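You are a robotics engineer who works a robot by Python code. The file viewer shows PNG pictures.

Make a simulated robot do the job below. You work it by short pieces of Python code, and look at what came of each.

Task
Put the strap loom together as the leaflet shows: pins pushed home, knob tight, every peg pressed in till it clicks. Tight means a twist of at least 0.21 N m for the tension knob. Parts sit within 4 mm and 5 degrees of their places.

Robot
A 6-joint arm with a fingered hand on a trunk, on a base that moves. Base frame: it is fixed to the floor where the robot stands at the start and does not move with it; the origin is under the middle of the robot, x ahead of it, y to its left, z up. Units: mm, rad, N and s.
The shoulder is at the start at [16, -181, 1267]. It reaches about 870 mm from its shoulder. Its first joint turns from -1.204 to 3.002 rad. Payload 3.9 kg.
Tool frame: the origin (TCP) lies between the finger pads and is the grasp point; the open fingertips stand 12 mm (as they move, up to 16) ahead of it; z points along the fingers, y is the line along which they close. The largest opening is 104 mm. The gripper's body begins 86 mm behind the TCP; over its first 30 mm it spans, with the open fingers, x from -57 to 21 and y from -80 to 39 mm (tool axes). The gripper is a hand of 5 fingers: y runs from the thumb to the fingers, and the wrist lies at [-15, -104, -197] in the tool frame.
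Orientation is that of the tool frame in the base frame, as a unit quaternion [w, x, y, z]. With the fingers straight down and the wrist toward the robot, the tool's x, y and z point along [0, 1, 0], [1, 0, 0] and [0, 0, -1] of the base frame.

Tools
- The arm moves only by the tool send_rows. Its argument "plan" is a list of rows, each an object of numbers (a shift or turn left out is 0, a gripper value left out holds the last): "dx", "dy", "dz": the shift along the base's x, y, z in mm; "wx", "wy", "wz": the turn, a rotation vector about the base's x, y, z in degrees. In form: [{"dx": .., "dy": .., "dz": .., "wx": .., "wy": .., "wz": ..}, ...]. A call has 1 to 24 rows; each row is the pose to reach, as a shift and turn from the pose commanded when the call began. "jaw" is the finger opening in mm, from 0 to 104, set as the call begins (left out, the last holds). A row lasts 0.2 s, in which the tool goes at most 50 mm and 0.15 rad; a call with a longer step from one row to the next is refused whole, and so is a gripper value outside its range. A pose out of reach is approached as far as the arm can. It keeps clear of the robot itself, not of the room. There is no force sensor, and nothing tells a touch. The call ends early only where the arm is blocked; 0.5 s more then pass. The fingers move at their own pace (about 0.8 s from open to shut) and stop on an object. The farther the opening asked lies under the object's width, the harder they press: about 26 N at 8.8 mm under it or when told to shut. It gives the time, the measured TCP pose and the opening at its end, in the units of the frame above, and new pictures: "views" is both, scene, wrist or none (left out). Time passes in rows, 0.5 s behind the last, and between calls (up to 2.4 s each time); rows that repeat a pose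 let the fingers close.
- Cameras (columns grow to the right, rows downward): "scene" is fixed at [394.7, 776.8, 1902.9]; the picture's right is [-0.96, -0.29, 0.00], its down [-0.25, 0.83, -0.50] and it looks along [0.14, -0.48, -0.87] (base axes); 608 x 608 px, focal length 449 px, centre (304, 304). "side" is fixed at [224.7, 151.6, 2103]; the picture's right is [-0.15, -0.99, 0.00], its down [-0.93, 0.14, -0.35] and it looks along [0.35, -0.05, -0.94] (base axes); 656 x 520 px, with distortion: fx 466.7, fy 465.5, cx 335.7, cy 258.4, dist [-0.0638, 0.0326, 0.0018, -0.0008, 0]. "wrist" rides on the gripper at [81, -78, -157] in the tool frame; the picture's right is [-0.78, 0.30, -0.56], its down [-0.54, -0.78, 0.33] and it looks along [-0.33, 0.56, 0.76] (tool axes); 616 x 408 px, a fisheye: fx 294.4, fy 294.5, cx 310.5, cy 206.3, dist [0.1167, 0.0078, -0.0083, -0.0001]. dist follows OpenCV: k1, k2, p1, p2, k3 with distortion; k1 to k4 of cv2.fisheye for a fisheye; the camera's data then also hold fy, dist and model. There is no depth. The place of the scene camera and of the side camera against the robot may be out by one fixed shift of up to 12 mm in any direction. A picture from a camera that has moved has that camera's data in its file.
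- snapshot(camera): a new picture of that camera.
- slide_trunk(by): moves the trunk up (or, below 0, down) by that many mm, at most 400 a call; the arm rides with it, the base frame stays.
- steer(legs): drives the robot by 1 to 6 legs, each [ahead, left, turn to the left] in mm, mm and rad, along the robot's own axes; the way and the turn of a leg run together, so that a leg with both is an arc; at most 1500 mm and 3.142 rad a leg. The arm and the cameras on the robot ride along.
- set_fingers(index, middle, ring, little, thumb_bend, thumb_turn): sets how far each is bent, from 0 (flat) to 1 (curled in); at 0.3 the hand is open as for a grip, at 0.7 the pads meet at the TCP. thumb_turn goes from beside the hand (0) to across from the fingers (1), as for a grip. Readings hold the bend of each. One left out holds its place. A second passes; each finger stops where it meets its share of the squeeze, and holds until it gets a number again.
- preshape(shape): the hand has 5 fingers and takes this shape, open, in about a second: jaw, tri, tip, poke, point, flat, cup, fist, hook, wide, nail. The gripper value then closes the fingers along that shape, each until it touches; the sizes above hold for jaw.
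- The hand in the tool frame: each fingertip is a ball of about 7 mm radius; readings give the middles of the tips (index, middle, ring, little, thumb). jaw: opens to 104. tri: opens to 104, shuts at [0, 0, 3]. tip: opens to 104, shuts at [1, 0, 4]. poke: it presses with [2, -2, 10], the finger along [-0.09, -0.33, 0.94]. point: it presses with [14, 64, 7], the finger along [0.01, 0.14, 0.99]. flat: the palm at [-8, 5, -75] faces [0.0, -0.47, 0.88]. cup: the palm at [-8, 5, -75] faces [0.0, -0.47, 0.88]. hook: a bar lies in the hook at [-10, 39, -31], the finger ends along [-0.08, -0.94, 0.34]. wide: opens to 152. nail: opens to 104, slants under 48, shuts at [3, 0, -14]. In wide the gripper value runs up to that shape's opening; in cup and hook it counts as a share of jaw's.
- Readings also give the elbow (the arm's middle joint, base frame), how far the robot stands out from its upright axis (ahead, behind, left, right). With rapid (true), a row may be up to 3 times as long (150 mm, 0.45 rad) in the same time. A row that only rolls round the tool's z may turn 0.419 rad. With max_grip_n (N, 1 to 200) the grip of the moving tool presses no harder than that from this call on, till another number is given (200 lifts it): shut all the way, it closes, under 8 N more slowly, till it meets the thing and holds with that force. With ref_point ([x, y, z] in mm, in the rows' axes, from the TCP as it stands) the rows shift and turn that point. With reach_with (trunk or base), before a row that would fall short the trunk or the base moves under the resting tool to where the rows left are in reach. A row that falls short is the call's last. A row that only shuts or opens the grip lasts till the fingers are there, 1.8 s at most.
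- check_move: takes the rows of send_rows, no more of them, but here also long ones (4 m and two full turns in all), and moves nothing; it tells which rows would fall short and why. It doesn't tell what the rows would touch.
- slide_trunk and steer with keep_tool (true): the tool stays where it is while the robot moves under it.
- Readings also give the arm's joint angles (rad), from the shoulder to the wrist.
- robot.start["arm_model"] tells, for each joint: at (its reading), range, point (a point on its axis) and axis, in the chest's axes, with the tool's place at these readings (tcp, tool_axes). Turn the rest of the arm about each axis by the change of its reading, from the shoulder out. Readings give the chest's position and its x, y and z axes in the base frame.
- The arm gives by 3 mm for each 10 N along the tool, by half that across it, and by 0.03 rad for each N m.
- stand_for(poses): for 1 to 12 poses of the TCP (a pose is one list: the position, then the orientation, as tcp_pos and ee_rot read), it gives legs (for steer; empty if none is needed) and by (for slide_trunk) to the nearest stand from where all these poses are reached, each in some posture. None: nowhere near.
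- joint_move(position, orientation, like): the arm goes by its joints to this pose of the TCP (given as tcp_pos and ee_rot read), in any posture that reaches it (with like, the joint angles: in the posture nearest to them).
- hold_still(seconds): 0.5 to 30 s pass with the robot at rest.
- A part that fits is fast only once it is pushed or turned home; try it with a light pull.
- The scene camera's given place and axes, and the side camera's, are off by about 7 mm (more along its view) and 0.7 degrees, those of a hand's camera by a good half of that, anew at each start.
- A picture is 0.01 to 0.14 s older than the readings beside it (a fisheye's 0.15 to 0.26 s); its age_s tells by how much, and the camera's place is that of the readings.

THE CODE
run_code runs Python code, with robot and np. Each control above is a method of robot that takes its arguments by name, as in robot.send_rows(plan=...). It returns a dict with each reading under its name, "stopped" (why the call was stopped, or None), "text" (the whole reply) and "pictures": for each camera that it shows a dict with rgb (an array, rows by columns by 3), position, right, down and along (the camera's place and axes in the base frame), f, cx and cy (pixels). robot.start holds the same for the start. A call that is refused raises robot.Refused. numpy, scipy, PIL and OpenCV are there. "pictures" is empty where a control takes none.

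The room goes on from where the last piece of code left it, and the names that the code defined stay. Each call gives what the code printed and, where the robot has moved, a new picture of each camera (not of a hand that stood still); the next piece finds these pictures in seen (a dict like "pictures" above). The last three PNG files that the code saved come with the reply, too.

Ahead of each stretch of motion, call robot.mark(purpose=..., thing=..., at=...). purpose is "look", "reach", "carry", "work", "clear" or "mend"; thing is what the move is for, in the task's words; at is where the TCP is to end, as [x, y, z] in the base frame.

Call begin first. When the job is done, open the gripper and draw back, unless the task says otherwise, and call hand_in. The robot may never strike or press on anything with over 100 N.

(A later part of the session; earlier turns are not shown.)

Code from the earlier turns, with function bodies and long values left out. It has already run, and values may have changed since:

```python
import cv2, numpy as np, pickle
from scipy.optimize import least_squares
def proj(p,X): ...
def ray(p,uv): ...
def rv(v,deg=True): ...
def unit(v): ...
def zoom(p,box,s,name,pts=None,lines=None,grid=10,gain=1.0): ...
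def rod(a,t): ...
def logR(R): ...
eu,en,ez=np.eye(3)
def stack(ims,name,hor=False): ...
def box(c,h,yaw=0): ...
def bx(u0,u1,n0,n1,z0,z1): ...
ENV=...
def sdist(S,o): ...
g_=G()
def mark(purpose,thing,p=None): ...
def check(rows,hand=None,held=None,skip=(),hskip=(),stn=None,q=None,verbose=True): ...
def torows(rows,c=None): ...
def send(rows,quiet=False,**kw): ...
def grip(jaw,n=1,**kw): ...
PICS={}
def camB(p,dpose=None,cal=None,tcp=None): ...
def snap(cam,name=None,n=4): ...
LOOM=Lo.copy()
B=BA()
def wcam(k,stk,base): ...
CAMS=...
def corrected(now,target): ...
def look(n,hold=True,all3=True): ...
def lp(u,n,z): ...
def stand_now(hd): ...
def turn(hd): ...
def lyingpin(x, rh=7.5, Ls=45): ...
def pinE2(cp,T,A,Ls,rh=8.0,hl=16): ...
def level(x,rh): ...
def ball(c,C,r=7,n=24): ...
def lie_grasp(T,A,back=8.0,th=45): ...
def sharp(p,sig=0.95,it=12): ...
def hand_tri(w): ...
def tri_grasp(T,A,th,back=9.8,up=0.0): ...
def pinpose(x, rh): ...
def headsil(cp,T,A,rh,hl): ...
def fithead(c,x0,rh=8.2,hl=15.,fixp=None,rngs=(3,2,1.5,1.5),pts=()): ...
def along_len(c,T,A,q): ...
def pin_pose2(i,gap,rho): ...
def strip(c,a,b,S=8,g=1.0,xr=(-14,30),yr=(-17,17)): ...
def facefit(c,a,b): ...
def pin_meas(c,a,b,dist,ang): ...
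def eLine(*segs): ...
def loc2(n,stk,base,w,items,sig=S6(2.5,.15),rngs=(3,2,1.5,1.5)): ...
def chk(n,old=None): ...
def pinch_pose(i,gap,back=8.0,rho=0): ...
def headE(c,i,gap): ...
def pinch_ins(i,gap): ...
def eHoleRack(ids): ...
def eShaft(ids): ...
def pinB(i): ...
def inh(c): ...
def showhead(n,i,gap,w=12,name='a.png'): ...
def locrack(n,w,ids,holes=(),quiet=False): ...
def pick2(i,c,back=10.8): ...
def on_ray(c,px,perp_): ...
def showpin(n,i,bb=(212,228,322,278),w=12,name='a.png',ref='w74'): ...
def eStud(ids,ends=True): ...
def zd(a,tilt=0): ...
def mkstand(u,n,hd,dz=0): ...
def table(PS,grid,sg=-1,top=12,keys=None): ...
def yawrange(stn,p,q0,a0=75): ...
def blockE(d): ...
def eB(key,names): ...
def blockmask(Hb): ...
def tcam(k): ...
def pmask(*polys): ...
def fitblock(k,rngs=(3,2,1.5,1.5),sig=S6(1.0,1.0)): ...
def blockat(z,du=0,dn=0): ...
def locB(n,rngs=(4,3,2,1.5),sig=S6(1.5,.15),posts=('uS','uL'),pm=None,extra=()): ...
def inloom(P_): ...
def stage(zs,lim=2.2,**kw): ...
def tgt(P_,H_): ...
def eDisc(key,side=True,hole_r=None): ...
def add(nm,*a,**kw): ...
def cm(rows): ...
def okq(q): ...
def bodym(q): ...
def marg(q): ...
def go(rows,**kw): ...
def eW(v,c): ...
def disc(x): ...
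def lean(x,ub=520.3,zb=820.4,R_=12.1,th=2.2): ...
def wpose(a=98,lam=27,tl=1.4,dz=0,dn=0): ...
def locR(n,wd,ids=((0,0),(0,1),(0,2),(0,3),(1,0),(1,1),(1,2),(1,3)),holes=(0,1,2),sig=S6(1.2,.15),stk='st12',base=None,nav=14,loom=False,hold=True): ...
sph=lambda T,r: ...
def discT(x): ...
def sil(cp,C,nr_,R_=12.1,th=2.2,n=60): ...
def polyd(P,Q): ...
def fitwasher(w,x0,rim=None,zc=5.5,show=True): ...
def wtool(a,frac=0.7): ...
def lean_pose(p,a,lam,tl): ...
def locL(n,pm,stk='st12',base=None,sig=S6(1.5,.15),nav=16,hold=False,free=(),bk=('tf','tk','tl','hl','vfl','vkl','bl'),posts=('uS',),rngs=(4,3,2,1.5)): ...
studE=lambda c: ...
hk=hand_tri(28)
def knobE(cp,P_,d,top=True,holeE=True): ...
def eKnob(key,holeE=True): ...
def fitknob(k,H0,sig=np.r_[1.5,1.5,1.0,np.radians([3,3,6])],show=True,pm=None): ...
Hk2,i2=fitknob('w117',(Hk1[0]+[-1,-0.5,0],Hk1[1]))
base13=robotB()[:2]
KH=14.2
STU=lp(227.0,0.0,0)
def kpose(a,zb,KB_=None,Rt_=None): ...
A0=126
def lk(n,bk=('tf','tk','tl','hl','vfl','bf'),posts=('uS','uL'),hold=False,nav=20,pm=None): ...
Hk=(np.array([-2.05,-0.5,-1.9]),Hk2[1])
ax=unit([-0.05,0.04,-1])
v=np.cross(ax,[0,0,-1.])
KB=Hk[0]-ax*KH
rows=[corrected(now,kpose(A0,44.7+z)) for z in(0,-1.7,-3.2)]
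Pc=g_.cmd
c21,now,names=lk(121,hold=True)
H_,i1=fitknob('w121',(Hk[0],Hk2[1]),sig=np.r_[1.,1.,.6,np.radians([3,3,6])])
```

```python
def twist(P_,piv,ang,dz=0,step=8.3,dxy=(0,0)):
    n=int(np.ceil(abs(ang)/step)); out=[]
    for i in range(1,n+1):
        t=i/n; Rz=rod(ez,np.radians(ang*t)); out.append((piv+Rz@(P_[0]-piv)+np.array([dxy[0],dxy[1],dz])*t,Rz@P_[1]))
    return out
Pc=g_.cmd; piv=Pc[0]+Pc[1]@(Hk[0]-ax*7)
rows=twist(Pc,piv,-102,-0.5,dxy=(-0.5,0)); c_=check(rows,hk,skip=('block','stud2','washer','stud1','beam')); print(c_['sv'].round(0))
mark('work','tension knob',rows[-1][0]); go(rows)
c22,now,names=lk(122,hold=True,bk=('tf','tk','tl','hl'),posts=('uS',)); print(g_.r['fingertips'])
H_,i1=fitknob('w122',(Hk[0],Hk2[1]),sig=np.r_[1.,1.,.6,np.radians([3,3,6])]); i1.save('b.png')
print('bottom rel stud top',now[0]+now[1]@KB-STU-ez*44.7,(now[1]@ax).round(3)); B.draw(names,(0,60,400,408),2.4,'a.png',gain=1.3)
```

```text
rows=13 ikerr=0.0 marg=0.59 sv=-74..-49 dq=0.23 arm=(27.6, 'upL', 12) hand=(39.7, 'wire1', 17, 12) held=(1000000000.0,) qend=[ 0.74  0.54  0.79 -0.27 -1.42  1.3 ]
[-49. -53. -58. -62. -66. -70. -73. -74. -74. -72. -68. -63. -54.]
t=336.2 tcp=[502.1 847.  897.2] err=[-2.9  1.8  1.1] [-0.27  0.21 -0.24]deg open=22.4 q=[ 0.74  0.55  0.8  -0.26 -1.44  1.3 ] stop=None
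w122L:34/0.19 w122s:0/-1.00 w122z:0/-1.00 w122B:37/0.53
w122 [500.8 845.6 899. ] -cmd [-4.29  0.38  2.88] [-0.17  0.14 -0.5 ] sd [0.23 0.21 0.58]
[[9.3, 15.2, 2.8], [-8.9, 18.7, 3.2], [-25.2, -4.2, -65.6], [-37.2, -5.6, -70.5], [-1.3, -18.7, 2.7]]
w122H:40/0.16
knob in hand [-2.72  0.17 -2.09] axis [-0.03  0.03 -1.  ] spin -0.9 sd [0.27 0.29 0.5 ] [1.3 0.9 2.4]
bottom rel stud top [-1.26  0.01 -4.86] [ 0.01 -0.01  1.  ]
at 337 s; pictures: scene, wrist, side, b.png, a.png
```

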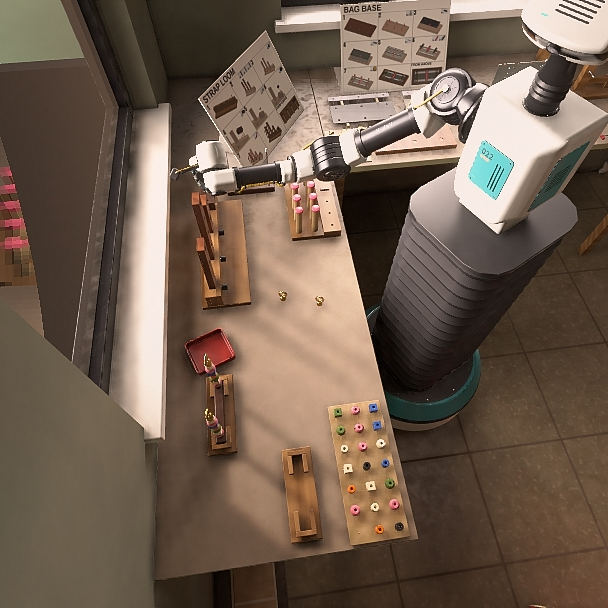

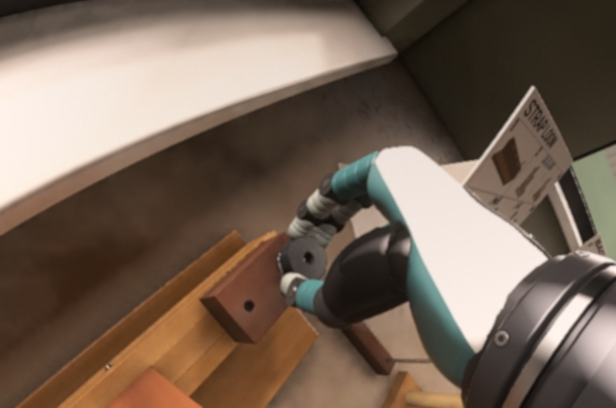

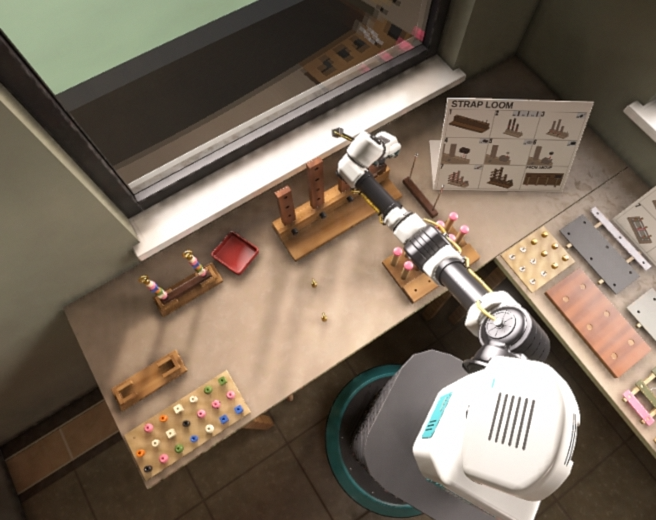

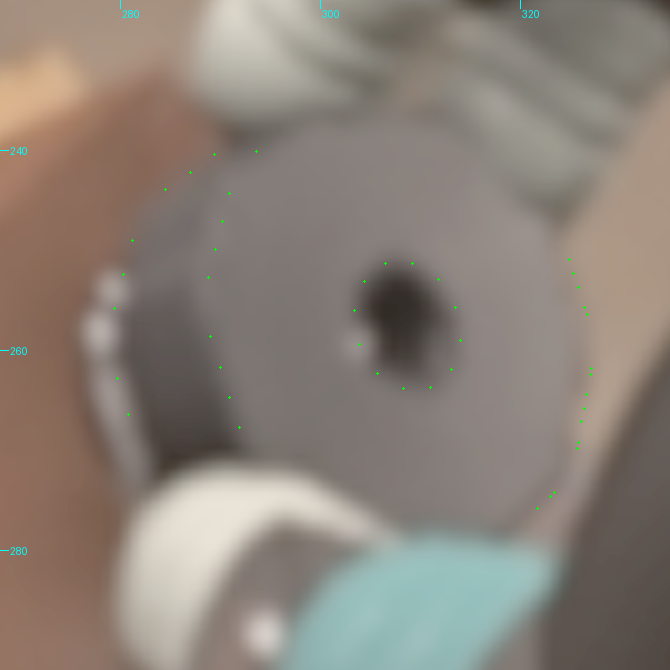

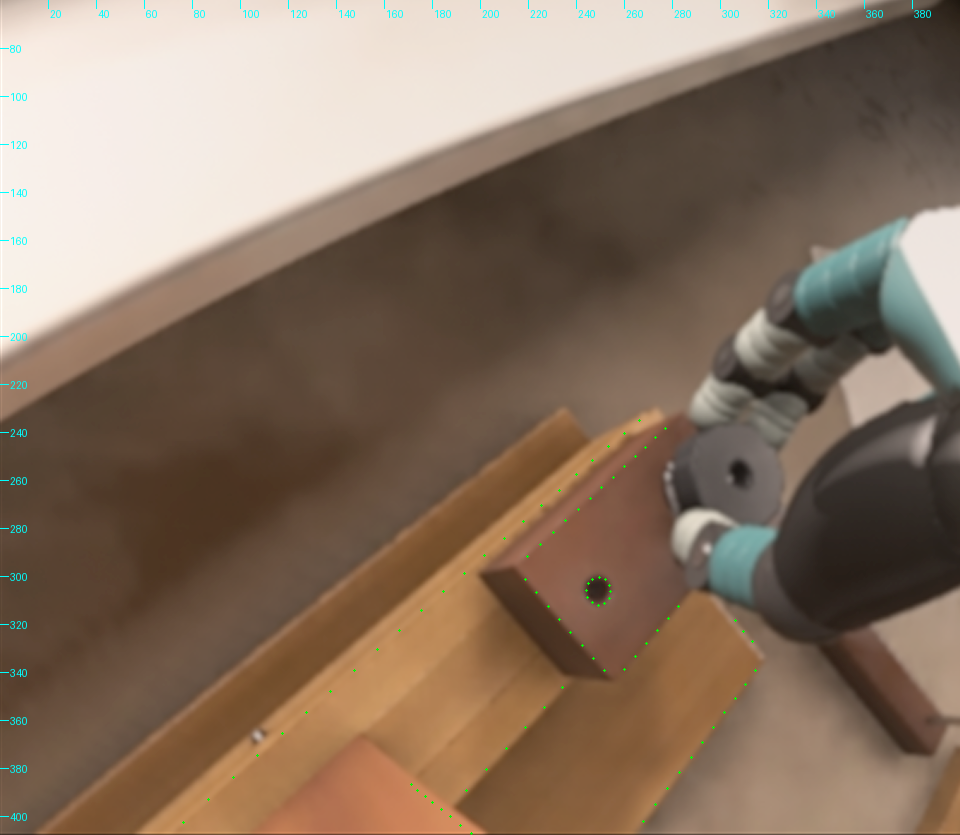

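```python
OFF={126:np.array([-3.7,0.4,0.5]),24:np.array([-4.0,0.3,1.0])}; GC=np.array([-0.8,-1.0,0])
def kp(a,top):
    """commanded pose, fingers straight down, tips 5 mm under the knob's top (loom height top)"""
    t=(a-24)/102.; o=OFF[24]+(OFF[126]-OFF[24])*t; R=zd(a); return STU+ez*(top-1.3)-R@GC-o,R
def krows(a0,a1,top0,top1,n): 
    e=np.ones(n); e[0]=0.7; e[-1]=0.7; ts=np.cumsum(e)/e.sum(); return [kp(a0+(a1-a0)*t,top0+(top1-top0)*t) for t in ts]
rows=krows(24,126,53.2,53.2,8); c_=check(rows,hand_tri(38),skip=('block','stud2','washer','stud1','beam'))
t=robot.check_move(plan=torows(rows))['text']; print(t[:100])
mark('work','tension knob',rows[-1][0])
send([g_.cmd]+rows,jaw=38,rapid=True)
c23,now,names=lk(123,hold=True); print(g_.r['fingertips'])
def knobfit(n,top0,spin0,pm=None,show=True):
    k='w%d'%n; B.par('KS',[0,0,top0,spin0],[.3,.3,3,8]); nm=k+'K'; B.obs=[o for o in B.obs if o['name']!=nm]
    pose=lambda v:(STU+v['KS'][:3],rod(ez,np.radians(v['KS'][3])))
    B.add(nm,CAMS[k],lambda v,c:knobE(c['position'],pose(v),v['kd']),pm or pmask([(274,280),(286,274),(300,276),(312,281),(330,281),(330,305),(274,305)]))
    B.solve(['KS'],only=[nm],rngs=(2.5,2,1.5,1.2)); print('knob',B.v['KS'].round(2),B.sd['KS'].round(2))
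    if show: B.draw([nm],(262,222,337,297),10,'b.png',gain=1.6)
    return B.v['KS'].copy()
sp0=np.degrees(np.arctan2(*(c22['tcpc'][1]@H_[1])[1::-1,0]))%36; print(sp0)
ks=knobfit(123,53.2,sp0)
```

```text
rows=8 ikerr=0.0 marg=0.63 sv=-71..-35 dq=0.39 arm=(36.1, 'leaf2', 7) hand=(38.2, 'wire1', 17, 0) held=(1000000000.0,) qend=[ 0.62  0.9   0.86  1.13 -1.17 -0.75]
every row is in reach
fingertips at the last pose, as now bent (base frame): [[976.0, -92.0, 895.0],
t=339.7 tcp=[502.  843.9 897.5] err=[-2.6  0.3 -0.8] [ 0.    0.   -0.04]deg open=39.0 q=[ 0.59  0.9   0.92  1.13 -1.17 -0.71] stop=None
w123L:107/0.19 w123s:34/0.28 w123z:32/0.18 w123l:11/0.32 w123x:8/0.12 w123B:46/0.22
w123 [500.6 844.1 898.7] -cmd [-4.04  0.54  0.38] [-0.1  -0.08 -0.21] sd [0.11 0.13 0.17]
[[8.9, 25.7, 3.6], [-8.5, 26.8, 4.4], [-25.1, -7.0, -55.8], [-35.9, -8.0, -62.7], [-0.5, -27.3, 3.3]]
30.07481894404236
w123K:63/0.44
knob [-0.12  0.35 52.39 29.41] [0.1  0.28 0.39 2.14]
at 340 s; pictures: scene, wrist, side, b.png
```

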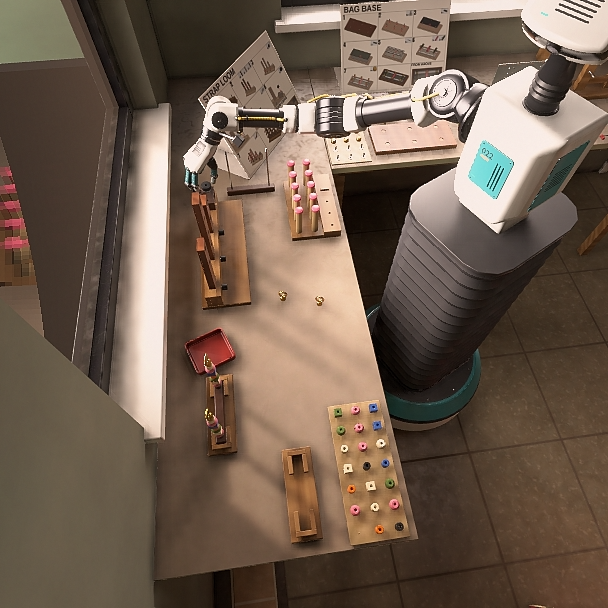

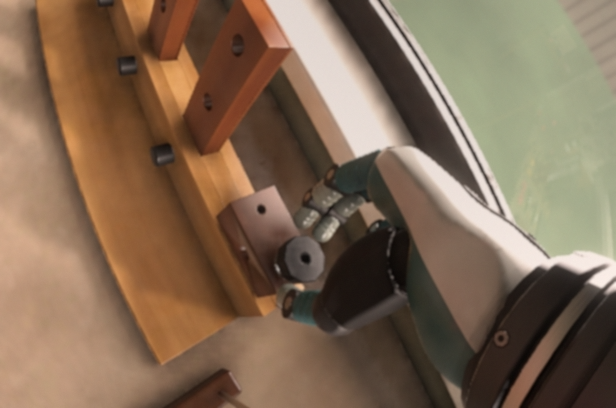

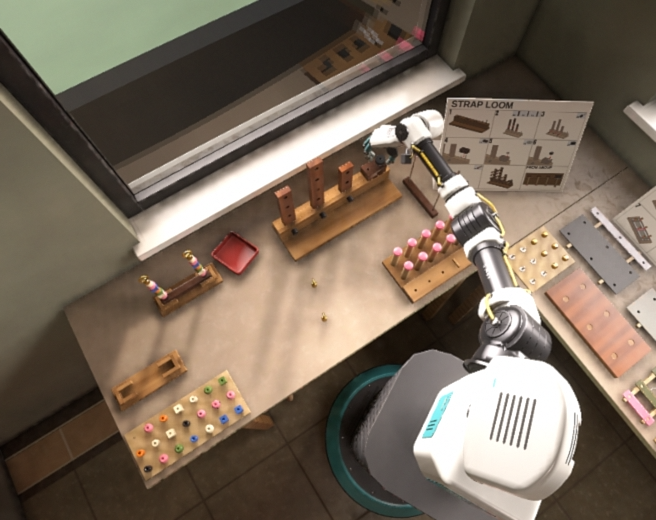

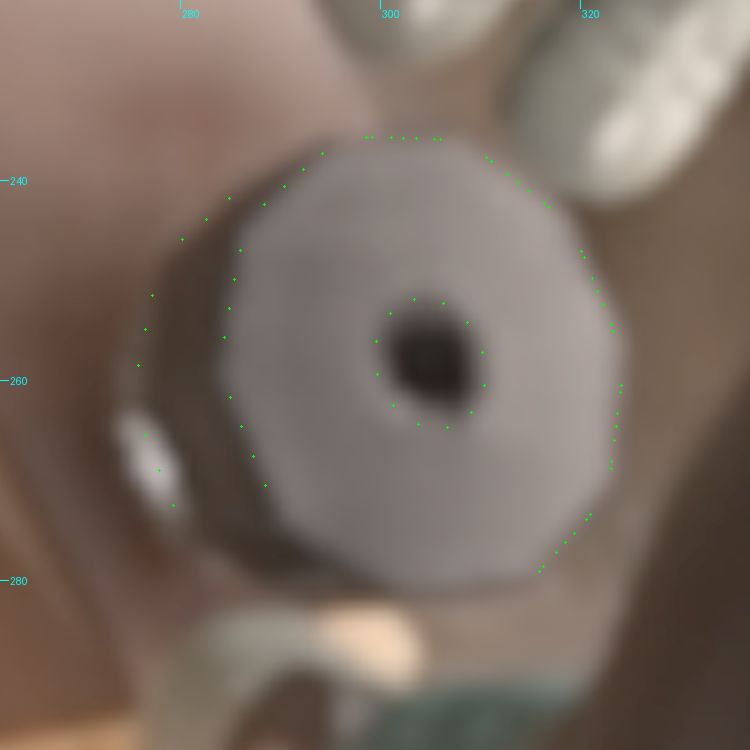

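```python
KLOG=[]; PN=[124]
def knobfit(n,top0,spin0,show=True):
    k='w%d'%n; B.par('KS',[-0.1,0.2,top0,spin0],[.15,.05,3,8]); nm=k+'K'; B.obs=[o for o in B.obs if o['name']!=nm]
    pose=lambda v:(STU+v['KS'][:3],rod(ez,np.radians(v['KS'][3])))
    B.add(nm,CAMS[k],lambda v,c:knobE(c['position'],pose(v),v['kd']),pmask([(274,280),(286,274),(300,276),(312,281),(330,281),(330,305),(274,305)],[(268,245),(281,245),(281,262),(287,280),(268,280)]))
    best=None
    for s in(0,12,24):
        B.v['KS']=np.array([-0.1,0.2,top0,spin0+s]); B.m['KS'][3]=spin0+s; B.solve(['KS'],only=[nm],rngs=(2.5,2,1.5,1.2),verbose=False); r=[o for o in B.obs if o['name']==nm][0]['r']; sc=np.mean(np.minimum(np.abs(r),1.5))+ (70-len(r))*0.003
        if best is None or sc<best[0]: best=(sc,B.v['KS'].copy())
    B.v['KS']=best[1]; print('knob top %.2f spin %.1f fit %.2f'%(best[1][2],best[1][3]%36,best[0]),best[1][:2].round(2))
    if show: B.draw([nm],(262,222,337,297),10,'b.png',gain=1.6)
    return B.v['KS'].copy()
ks=knobfit(123,52.5,30)
def stroke(top,dtop=-0.5,f=16,a0=126,a1=24,n=8):
    send([g_.cmd]+krows(a0,a1,top,top+dtop,n),jaw=0,max_grip_n=f,rapid=True)
    return np.degrees(logR(g_.R@g_.cmd[1].T))[2]
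def rewind(top,a0=24,a1=126,n=8): send([g_.cmd]+krows(a0,a1,top,top,n),jaw=38,rapid=True)
top=ks[2]
for i in range(2):
    mark('work','tension knob',kp(24,top)[0]); stroke(top); top-=0.5; print(g_.r['fingertips'][:2],g_.r['fingertips'][4]); w=snap('wrist','wk%d'%i,n=6)
    mark('work','tension knob',kp(126,top)[0]); rewind(top)
    n=PN[0]; PN[0]+=1; c_,now,names=lk(n,hold=True); ks=knobfit(n,top,ks[3]-102); KLOG.append(ks); top=ks[2]
```

```text
knob top 52.52 spin 28.3 fit 0.77 [-0.18  0.21]
t=342.9 tcp=[503.8 846.7 897.3] err=[-3.   2.3  0.6] [ 0.23 -0.   -0.33]deg open=22.7 q=[ 0.7   0.57  0.88 -0.19 -1.44  1.31] stop=None
[[9.2, 15.4, 3.5], [-9.4, 18.3, 4.3]] [-0.7, -20.6, 2.8]
t=346.0 tcp=[502.4 843.2 898.6] err=[-2.3 -0.4  1.4] [-0.14 -0.18  0.07]deg open=38.4 q=[ 0.6   0.9   0.9   1.13 -1.17 -0.72] stop=None
w124L:107/0.17 w124s:33/0.31 w124z:32/0.27 w124l:10/0.22 w124x:7/0.12 w124B:42/0.17
w124 [500.5 844.6 897.5] -cmd [-4.15  1.01  0.36] [-0.2  -0.3  -0.07] sd [0.11 0.12 0.17]
knob top 52.25 spin 27.6 fit 0.77 [-0.21  0.21]
t=349.5 tcp=[503.9 845.4 897. ] err=[-2.9  0.9  0.6] [ 0.12  0.23 -0.23]deg open=21.5 q=[ 0.69  0.57  0.88 -0.18 -1.44  1.31] stop=None
[[9.2, 16.5, 4.3], [-7.4, 17.0, 4.2]] [0.0, -21.4, 2.5]
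t=352.4 tcp=[502.6 843.4 897.1] err=[-2.1 -0.1  0.2] [ 0.    0.   -0.04]deg open=38.4 q=[ 0.59  0.9   0.91  1.13 -1.16 -0.72] stop=None
w125L:104/0.16 w125s:33/0.30 w125z:32/0.25 w125l:10/0.35 w125x:7/0.11 w125B:47/0.13
w125 [500.9 844.3 897. ] -cmd [-3.77  0.76  0.09] [-0.09 -0.18 -0.17] sd [0.11 0.12 0.17]
knob top 52.14 spin 16.1 fit 0.81 [-0.23  0.21]
at 353 s; pictures: scene, wrist, side, b.png
```

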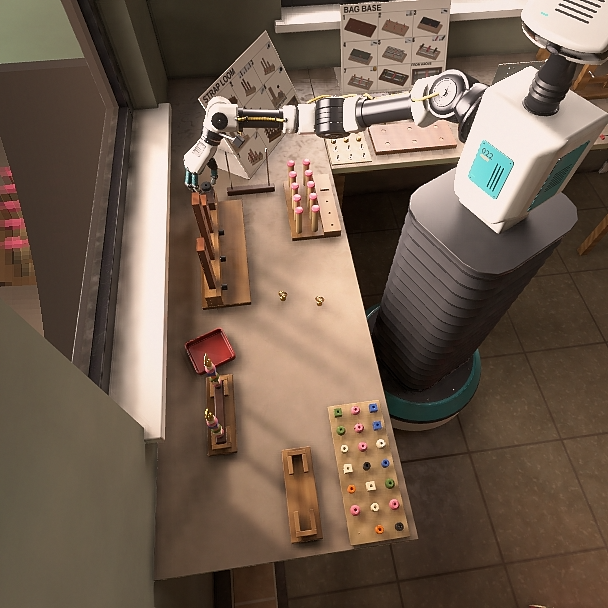

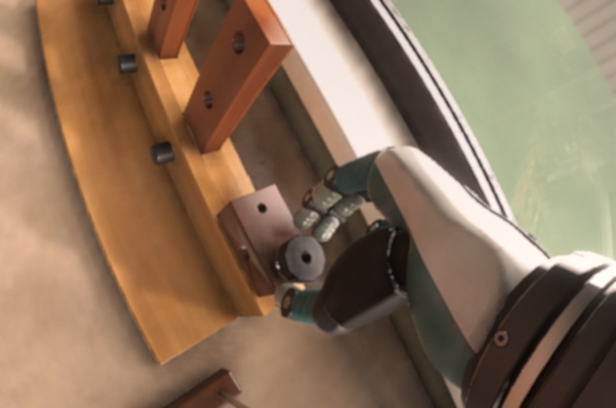

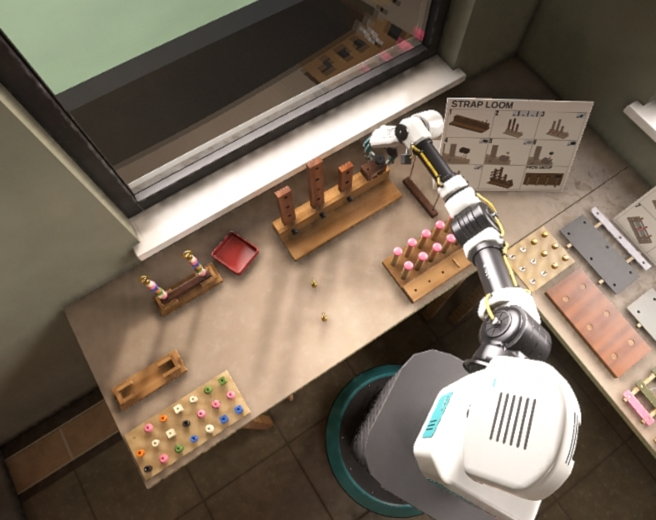

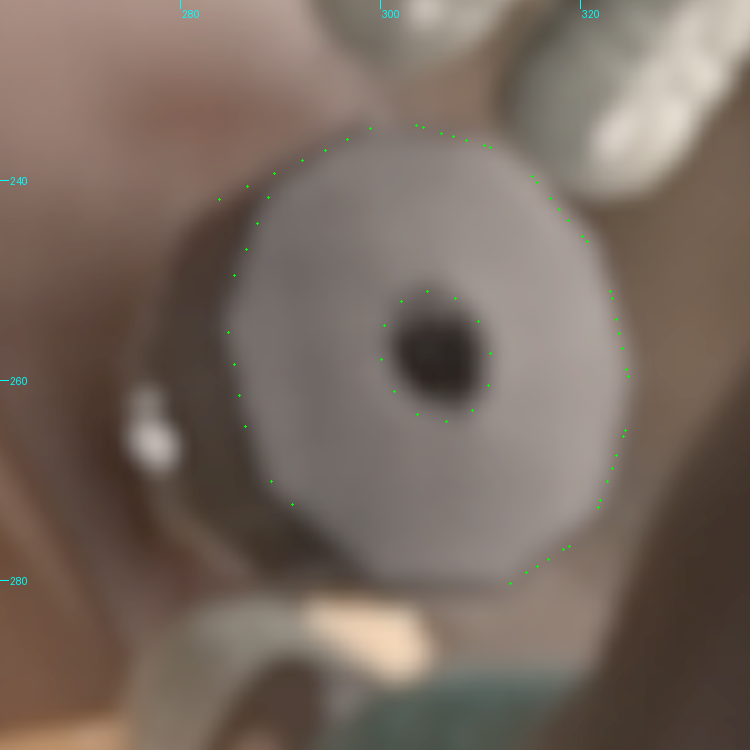

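```python
def stroke(top,dtop=-0.3,f=16,a0=126,a1=24,n=8,jaw=0):
    send([kp(a0-0.4,top),kp(a0-1.5,top)]+krows(a0-1.5,a1,top,top+dtop,n),jaw=jaw,max_grip_n=f,rapid=True)
def rewind(top,a0=24,a1=126,n=7): send([kp(a0+0.5,top)]+krows(a0+0.5,a1,top,top,n),jaw=38,rapid=True)
def cyc(top,m):
    for i in range(m):
        mark('work','tension knob',kp(24,top)[0]); stroke(top); top-=0.28; print(g_.r['fingertips'][:2],g_.r['fingertips'][4])
        mark('work','tension knob',kp(126,top)[0]); rewind(top)
    return top
top=cyc(52.0,3)
n=PN[0]; PN[0]+=1; c_,now,names=lk(n,hold=True); ks=knobfit(n,top,ks[3]-306); KLOG.append(ks); top=ks[2]
```

```text
t=355.4 tcp=[504.8 845.4 898. ] err=[-2.   0.9  1.7] [ 0.11 -0.34 -0.12]deg open=23.3 q=[ 0.7   0.57  0.87 -0.2  -1.44  1.31] stop=None
[[8.7, 14.9, 3.9], [-9.4, 18.2, 4.2]] [0.4, -20.9, 2.7]
t=357.6 tcp=[501.8 845.5 896.3] err=[-2.9  1.9 -0.6] [-0.09  0.07  0.18]deg open=38.4 q=[ 0.6   0.9   0.9   1.13 -1.17 -0.73] stop=None
t=360.0 tcp=[504.3 845.6 896.3] err=[-2.5  1.2  0.2] [ 0.11 -0.12 -0.08]deg open=21.9 q=[ 0.69  0.57  0.87 -0.19 -1.44  1.3 ] stop=None
[[8.9, 15.5, 3.9], [-8.7, 18.0, 4.5]] [0.7, -19.3, 3.4]
t=362.4 tcp=[503.4 844.5 896.2] err=[-1.2  0.9 -0.4] [-0.16 -0.02  0.07]deg open=37.8 q=[ 0.6   0.9   0.89  1.13 -1.17 -0.73] stop=None
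t=364.8 tcp=[506.5 846.  896.3] err=[-0.3  1.5  0.5] [ 0.    0.23 -0.23]deg open=20.7 q=[ 0.7   0.57  0.87 -0.18 -1.44  1.31] stop=None
[[8.5, 14.8, 4.4], [-7.9, 17.2, 4.8]] [0.9, -21.1, 3.0]
t=367.0 tcp=[502.7 844.8 895.4] err=[-2.   1.2 -0.9] [ 0.14  0.18 -0.04]deg open=38.8 q=[ 0.59  0.9   0.9   1.14 -1.16 -0.72] stop=None
w126L:107/0.17 w126s:33/0.29 w126z:32/0.21 w126l:11/0.30 w126x:7/0.17 w126B:44/0.21
w126 [500.1 844.7 896.1] -cmd [-4.55  1.14 -0.2 ] [ 0.05  0.12 -0.13] sd [0.11 0.12 0.17]
knob top 51.35 spin 27.7 fit 0.78 [-0.22  0.21]
at 367 s; pictures: scene, wrist, side, b.png
```

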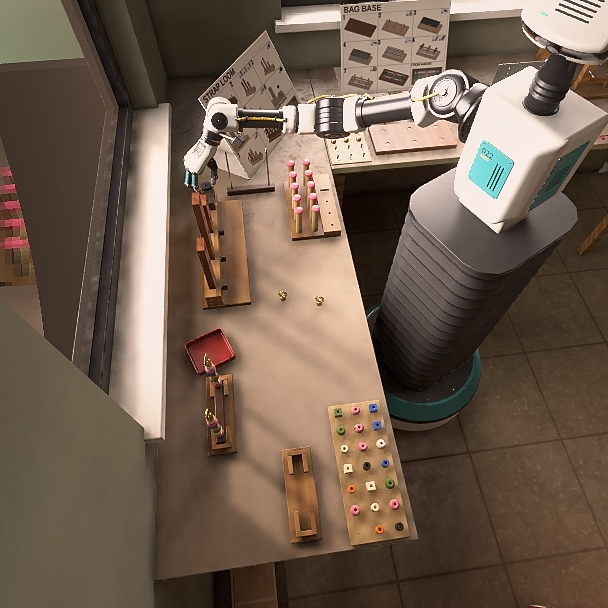

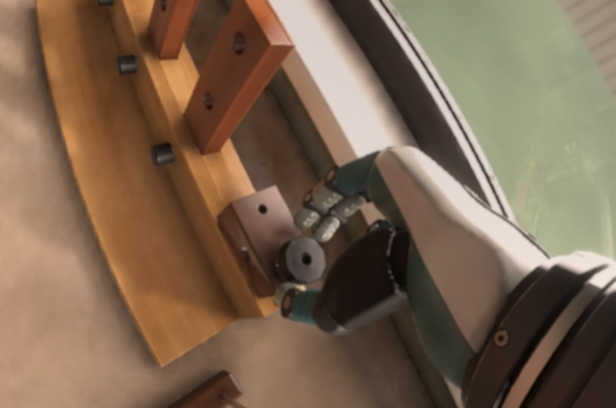

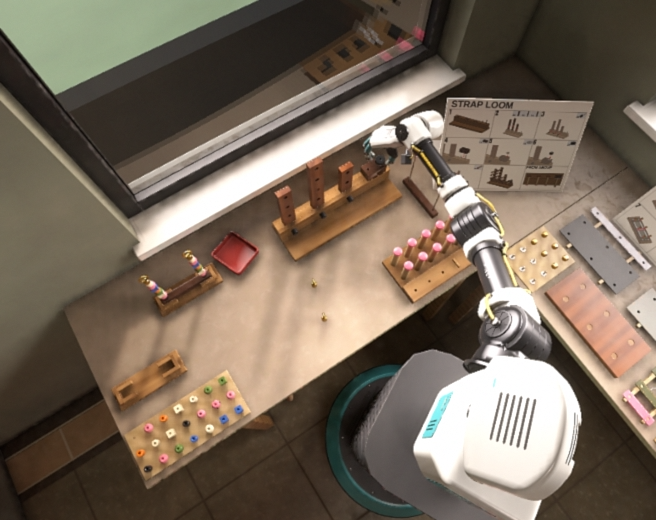

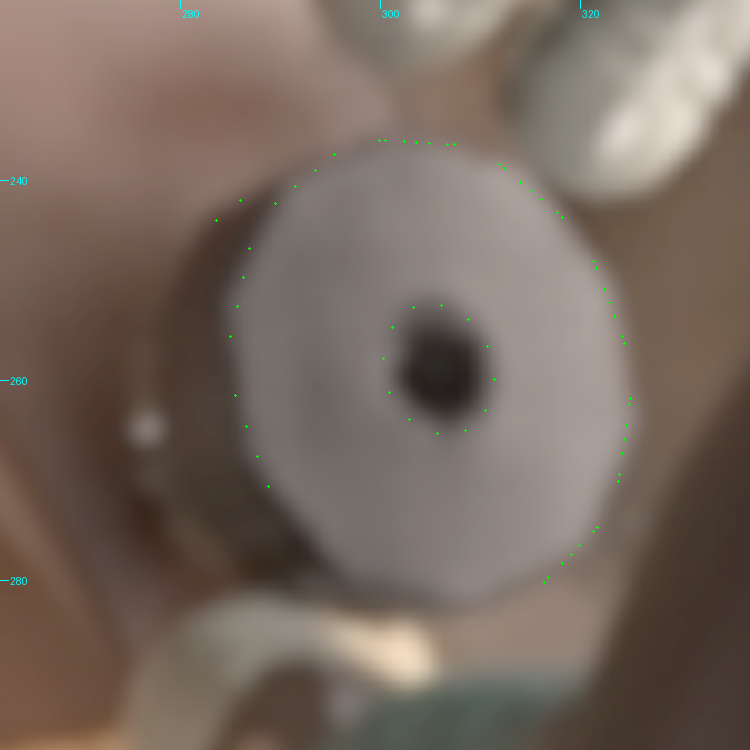

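```python
def loaded():
    e=np.degrees(logR(g_.R@g_.cmd[1].T))[2]; t=np.array(g_.r['fingertips']); sx=t[4,0]-(t[0,0]+t[1,0])/2
    print('   yaw lag %.2f shear %.1f'%(e,sx),t[[0,1,4]].tolist()); return e>0.22 or abs(sx)>2.6
def cyc(top,m):
    for i in range(m):
        mark('work','tension knob',kp(24,top)[0]); stroke(top); top-=0.28
        if loaded(): return top,True
        mark('work','tension knob',kp(126,top)[0]); rewind(top)
    return top,False
top,hit=cyc(51.3,4); print(top,hit)
if not hit: n=PN[0]; PN[0]+=1; c_,now,names=lk(n,hold=True); ks=knobfit(n,top,ks[3]-408); KLOG.append(ks); top=ks[2]
```

```text
t=369.9 tcp=[504.7 846.8 895.8] err=[-2.1  2.3  0.2] [ 0.23  0.11 -0.08]deg open=21.6 q=[ 0.7   0.57  0.87 -0.18 -1.44  1.31] stop=None
   yaw lag -0.08 shear 0.2 [[9.8, 15.2, 4.4], [-8.9, 16.9, 4.2], [0.7, -20.6, 3.0]]
t=372.0 tcp=[502.7 844.5 896.3] err=[-1.9  0.9  0.1] [-0.16 -0.02  0.07]deg open=38.8 q=[ 0.6   0.9   0.89  1.13 -1.17 -0.73] stop=None
t=374.4 tcp=[504.4 844.7 895.3] err=[-2.4  0.2 -0.1] [ 0.    0.23 -0.12]deg open=21.5 q=[ 0.69  0.57  0.88 -0.18 -1.44  1.31] stop=None
   yaw lag -0.12 shear 0.5 [[9.1, 16.4, 4.3], [-8.4, 16.5, 3.9], [0.8, -20.6, 2.9]]
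t=376.6 tcp=[502.5 842.7 897.5] err=[-2.2 -0.9  1.6] [-0.23 -0.11  0.18]deg open=37.0 q=[ 0.6   0.9   0.9   1.13 -1.17 -0.73] stop=None
t=379.2 tcp=[505.6 845.8 896. ] err=[-1.1  1.3  0.9] [ 0.11 -0.12 -0.33]deg open=18.6 q=[ 0.69  0.57  0.88 -0.19 -1.44  1.31] stop=None
   yaw lag -0.33 shear -0.3 [[8.9, 14.3, 4.1], [-7.8, 17.2, 3.5], [0.3, -21.1, 2.8]]
t=381.4 tcp=[504.5 845.1 895.9] err=[-0.2  1.5  0.3] [0.   0.   0.07]deg open=38.4 q=[ 0.59  0.9   0.9   1.13 -1.16 -0.72] stop=None
t=383.9 tcp=[504.  846.4 894.2] err=[-2.7  1.9 -0.6] [ 0.34 -0.    0.13]deg open=23.9 q=[ 0.69  0.57  0.87 -0.18 -1.43  1.3 ] stop=None
   yaw lag 0.13 shear -0.8 [[9.3, 15.5, 3.0], [-8.8, 16.8, 4.3], [-0.5, -21.7, 2.8]]
t=386.2 tcp=[502.7 844.6 895.9] err=[-2.   1.   0.6] [-0.16 -0.02  0.18]deg open=39.2 q=[ 0.6   0.9   0.89  1.12 -1.17 -0.73] stop=None
50.17999999999999 False
w127L:104/0.17 w127s:33/0.27 w127z:32/0.26 w127l:10/0.22 w127x:6/0.18 w127B:43/0.13
w127 [500.6 844.9 895.1] -cmd [-4.02  1.33 -0.18] [-0.25 -0.25 -0.03] sd [0.11 0.12 0.17]
knob top 50.20 spin 11.4 fit 0.77 [-0.07  0.21]
at 387 s; pictures: scene, wrist, side, b.png
```

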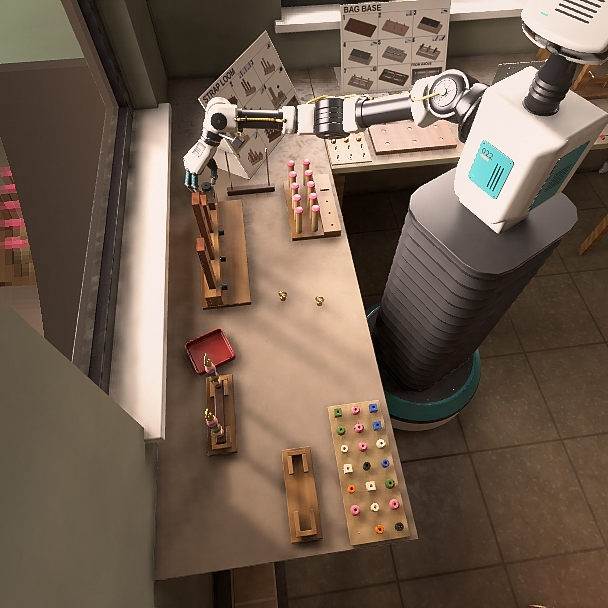

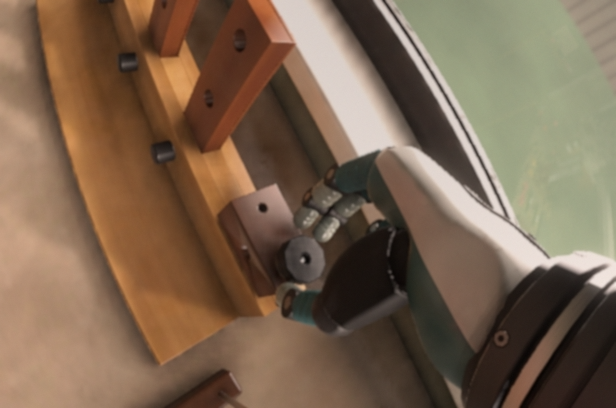

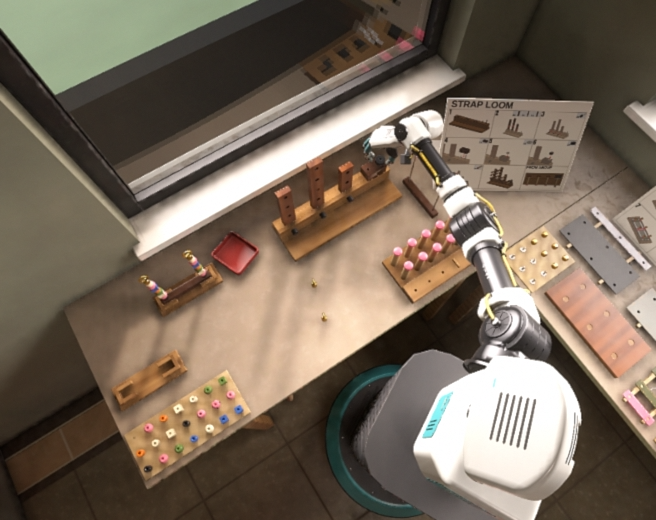

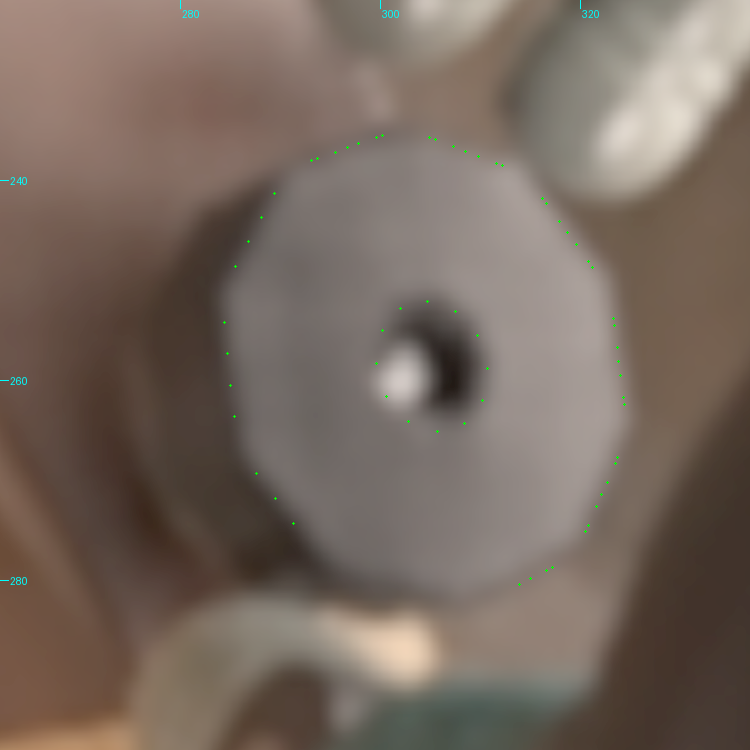

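```python
top,hit=cyc(50.2,3); print(top,hit)
if not hit: n=PN[0]; PN[0]+=1; c_,now,names=lk(n,hold=True); ks=knobfit(n,top,ks[3]-306); KLOG.append(ks); top=ks[2]
```

```text
t=389.7 tcp=[504.6 843.8 894.4] err=[-2.1 -0.6 -0.1] [-0.11  0.    0.03]deg open=21.7 q=[ 0.7   0.57  0.87 -0.18 -1.44  1.3 ] stop=None
   yaw lag 0.03 shear -0.1 [[7.8, 17.2, 3.1], [-8.8, 16.6, 4.1], [-0.6, -21.1, 3.0]]
t=392.3 tcp=[504.7 843.6 895.9] err=[ 0.1 -0.   0.8] [ 0.07  0.09 -0.15]deg open=37.1 q=[ 0.6   0.9   0.89  1.13 -1.17 -0.73] stop=None
t=394.7 tcp=[503.9 842.9 894.7] err=[-2.9 -1.5  0.4] [ 0.11 -0.34  0.03]deg open=24.3 q=[ 0.69  0.57  0.88 -0.19 -1.44  1.31] stop=None
   yaw lag 0.03 shear -1.0 [[8.9, 17.1, 3.2], [-8.5, 16.1, 3.4], [-0.8, -21.2, 2.7]]
t=396.9 tcp=[503.3 844.3 894.8] err=[-1.3  0.7  0. ] [ 0.02 -0.16  0.18]deg open=39.0 q=[ 0.59  0.9   0.9   1.13 -1.16 -0.73] stop=None
t=400.0 tcp=[504.7 844.1 893.8] err=[-2.1 -0.3 -0.2] [-0.11  0.11  0.28]deg open=23.2 q=[ 0.69  0.57  0.87 -0.18 -1.44  1.3 ] stop=None
   yaw lag 0.28 shear -0.7 [[10.0, 17.1, 3.9], [-8.8, 16.7, 3.9], [-0.1, -21.3, 3.1]]
49.36 True
at 400 s; pictures: scene, wrist, side
```

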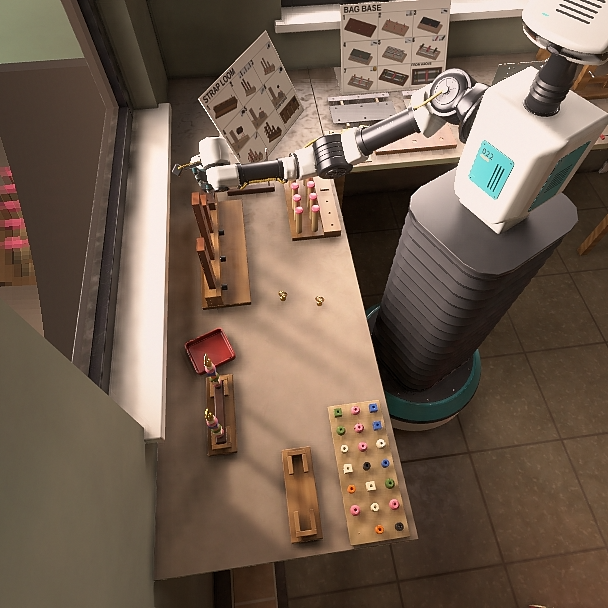

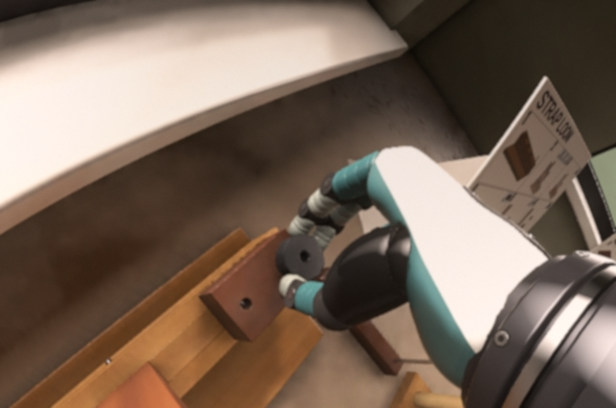

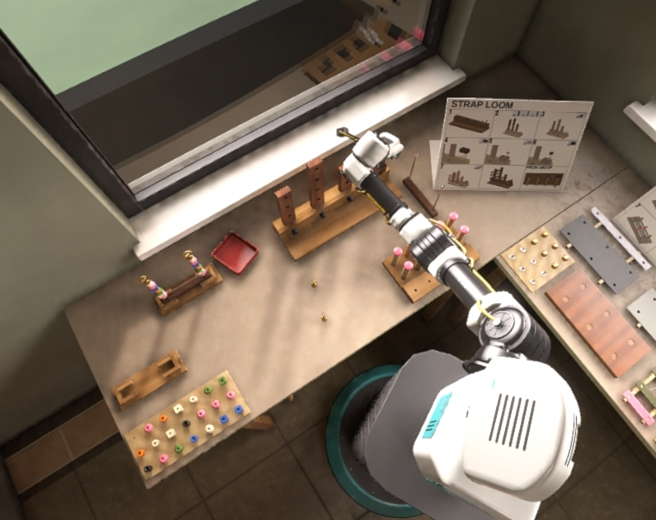

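```python
ENVD=dict(ENV); ENVD['plate2']=box(lp(55,-20,-58),[199,78,8],LOOM[3]); ENVD['floor']=bx(-3000,3000,-3000,3000,-100,0)
def depth(c,uv):
    d=ray(c,uv); t=np.full(len(d),30.)
    for it in range(60):
        S=np.c_[c['position']+d*t[:,None],np.zeros(len(d))]; s=np.min([sdist(S,o) for o in ENVD.values()],0); t=t+np.clip(s,0,200)
    return c['position']+d*t[:,None]
def relpose(ca,pb,mask,show=None):
    """change of the tool pose from camera ca's picture to picture pb"""
    ga,gb=[cv2.cvtColor(p['rgb'],cv2.COLOR_RGB2GRAY) for p in(ca,pb)]
    M=np.full(ga.shape,255,np.uint8); cv2.fillPoly(M,[np.array(mask,np.int32)],0); M=cv2.erode(M,np.ones((19,19),np.uint8)); M[:8]=0; M[-8:]=0; M[:,:8]=0; M[:,-8:]=0
    f=cv2.goodFeaturesToTrack(ga,90,0.004,9,mask=M,blockSize=5); nrm=lambda g:np.clip(128+300*(np.log(g+12.)-cv2.GaussianBlur(np.log(g+12.),(0,0),6)),0,255).astype(np.uint8)
    f2,st,er=cv2.calcOpticalFlowPyrLK(nrm(ga),nrm(gb),f,None,winSize=(15,15),maxLevel=2,criteria=(3,50,0.001)); ok=st.ravel()>0; a,b=f[ok,0].astype(float),f2[ok,0].astype(float); X=depth(ca,a); P=ca['tcpc']
    def res(x): return ((proj(camB(ca,tcp=(P[0]+x[:3],rv(x[3:])@P[1])),X)-proj(camB(ca,tcp=P),X))-(b-a)).ravel()/0.1
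    o=least_squares(res,np.zeros(6),loss='soft_l1'); sd=np.sqrt(np.diag(np.linalg.inv(o.jac.T@o.jac)))
    print('shift',o.x[:3].round(2),'turn deg',o.x[3:].round(3),'sd',sd.round(3),'n',len(a),'med px',(np.median(np.abs(o.fun))*.1).round(3)); return o.x
c28,now,names=lk(128,hold=True,bk=('tf','tk','tl','hl'),posts=('uS',),nav=24); r_load=g_.r
mark('work','tension knob',g_.cmd[0]); grip(38); w=look(129,all3=False); w=snap('wrist','w129',n=24)
handO=[(268,262),(272,235),(290,195),(335,160),(380,143),(420,138),(616,248),(616,408),(440,408),(405,310),(330,345),(270,315)]
x=relpose(c28,w,handO); print('torque from spring',-np.radians(x[5])/0.03)
stack([zoom(sharp(PICS['w128']),(262,215,342,300),8,None,gain=2),zoom(sharp(w),(262,215,342,300),8,None,gain=2)],'b.png',hor=True)
```

```text
w128L:34/0.30 w128s:6/0.18 w128z:0/-1.00 w128B:38/0.28
w128 [503.  842.7 894.4] -cmd [-3.76 -1.73  0.42] [-0.18  0.15 -0.06] sd [0.12 0.14 0.42]
t=401.8 tcp=[505.  845.  892.9] err=[-1.8  0.5 -1.1] [-0.23  0.23  0.28]deg open=39.1 q=[ 0.69  0.57  0.87 -0.18 -1.43  1.3 ] stop=None
shift [ 0.5   0.27 -1.16] turn deg [-0.04 -0.04 -0.07] sd [0.04 0.03 0.06 0.01 0.02 0.01] n 84 med px 0.241
torque from spring 0.03851635968650313
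at 402 s; pictures: scene, wrist, side, b.png
```

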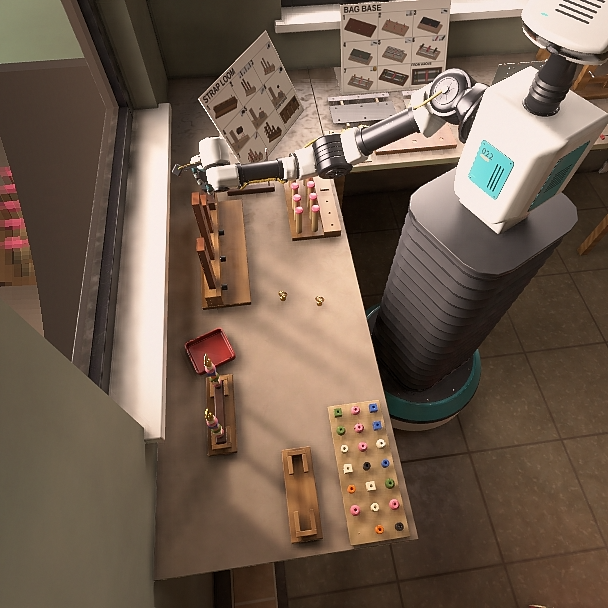

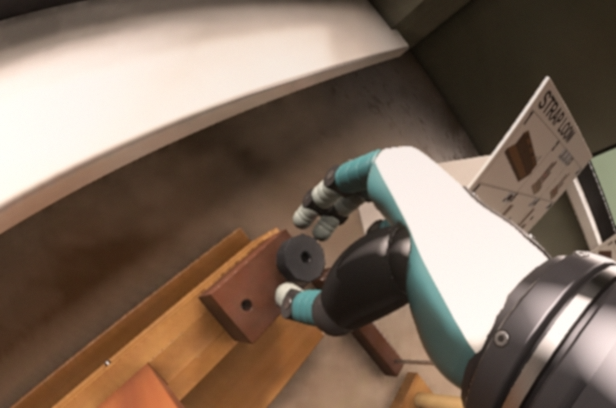

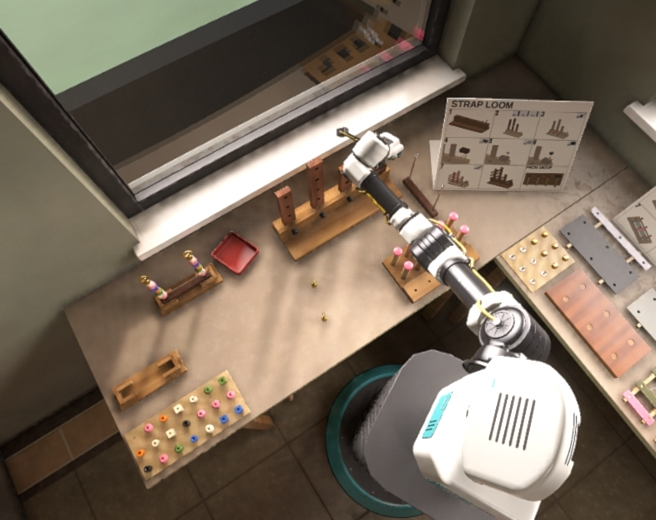

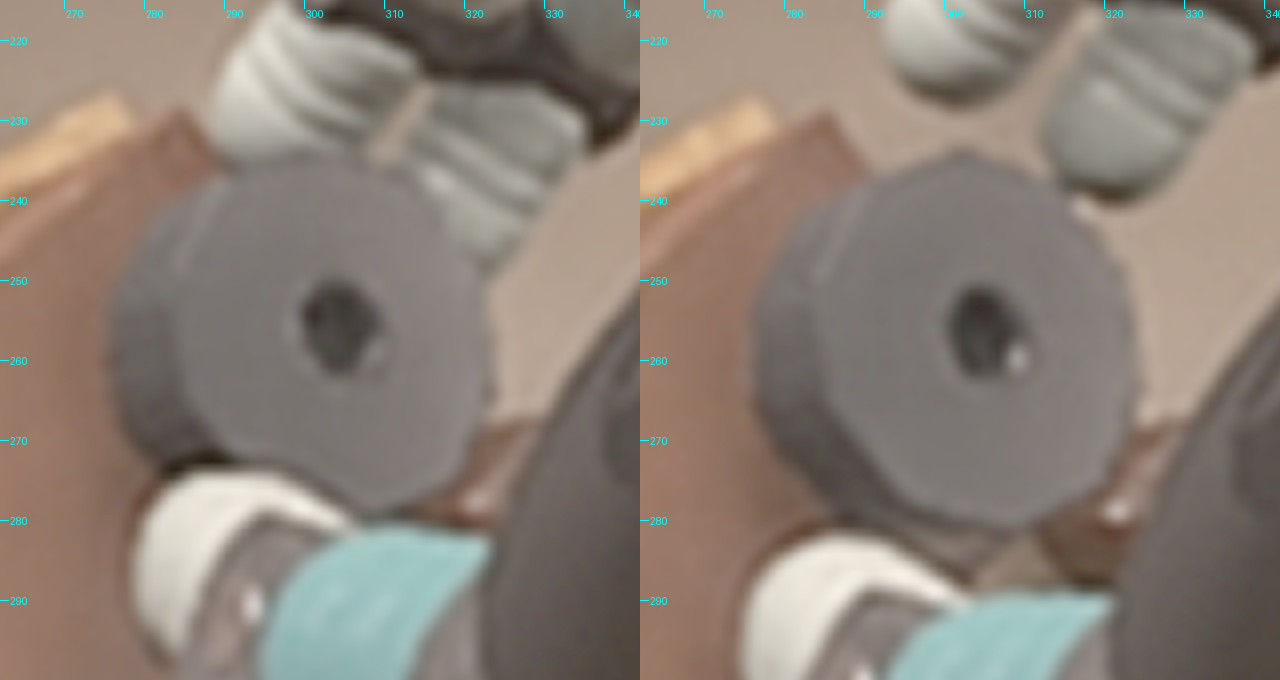

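```python
mark('work','tension knob',kp(126,top)[0]); rewind(top)
PN[0]=130; n=PN[0]; PN[0]+=1; c_,now,names=lk(n,hold=True); ks=knobfit(n,top,ks[3]-306); KLOG.append(ks); top=ks[2]
CAMS['w129']=wcam('w129','st13',base13); B.v['dw129']=B.v['dw128'].copy(); cref=camB(PICS['w129'],tcp=(c28['tcpc'][0]+x[:3],rv(x[3:])@c28['tcpc'][1]))
```

```text
t=405.2 tcp=[503.1 844.1 893.6] err=[-1.5  0.5 -0.9] [ 0.25 -0.06 -0.04]deg open=39.1 q=[ 0.59  0.9   0.91  1.13 -1.16 -0.72] stop=None
w130L:103/0.18 w130s:32/0.29 w130z:32/0.30 w130l:10/0.27 w130x:5/0.15 w130B:49/0.13
w130 [500.7 844.5 894.1] -cmd [-3.93  0.9  -0.38] [ 0.17 -0.19 -0.11] sd [0.11 0.12 0.17]
knob top 49.59 spin 16.7 fit 0.78 [-0.16  0.21]
at 406 s; pictures: scene, wrist, side, b.png
```

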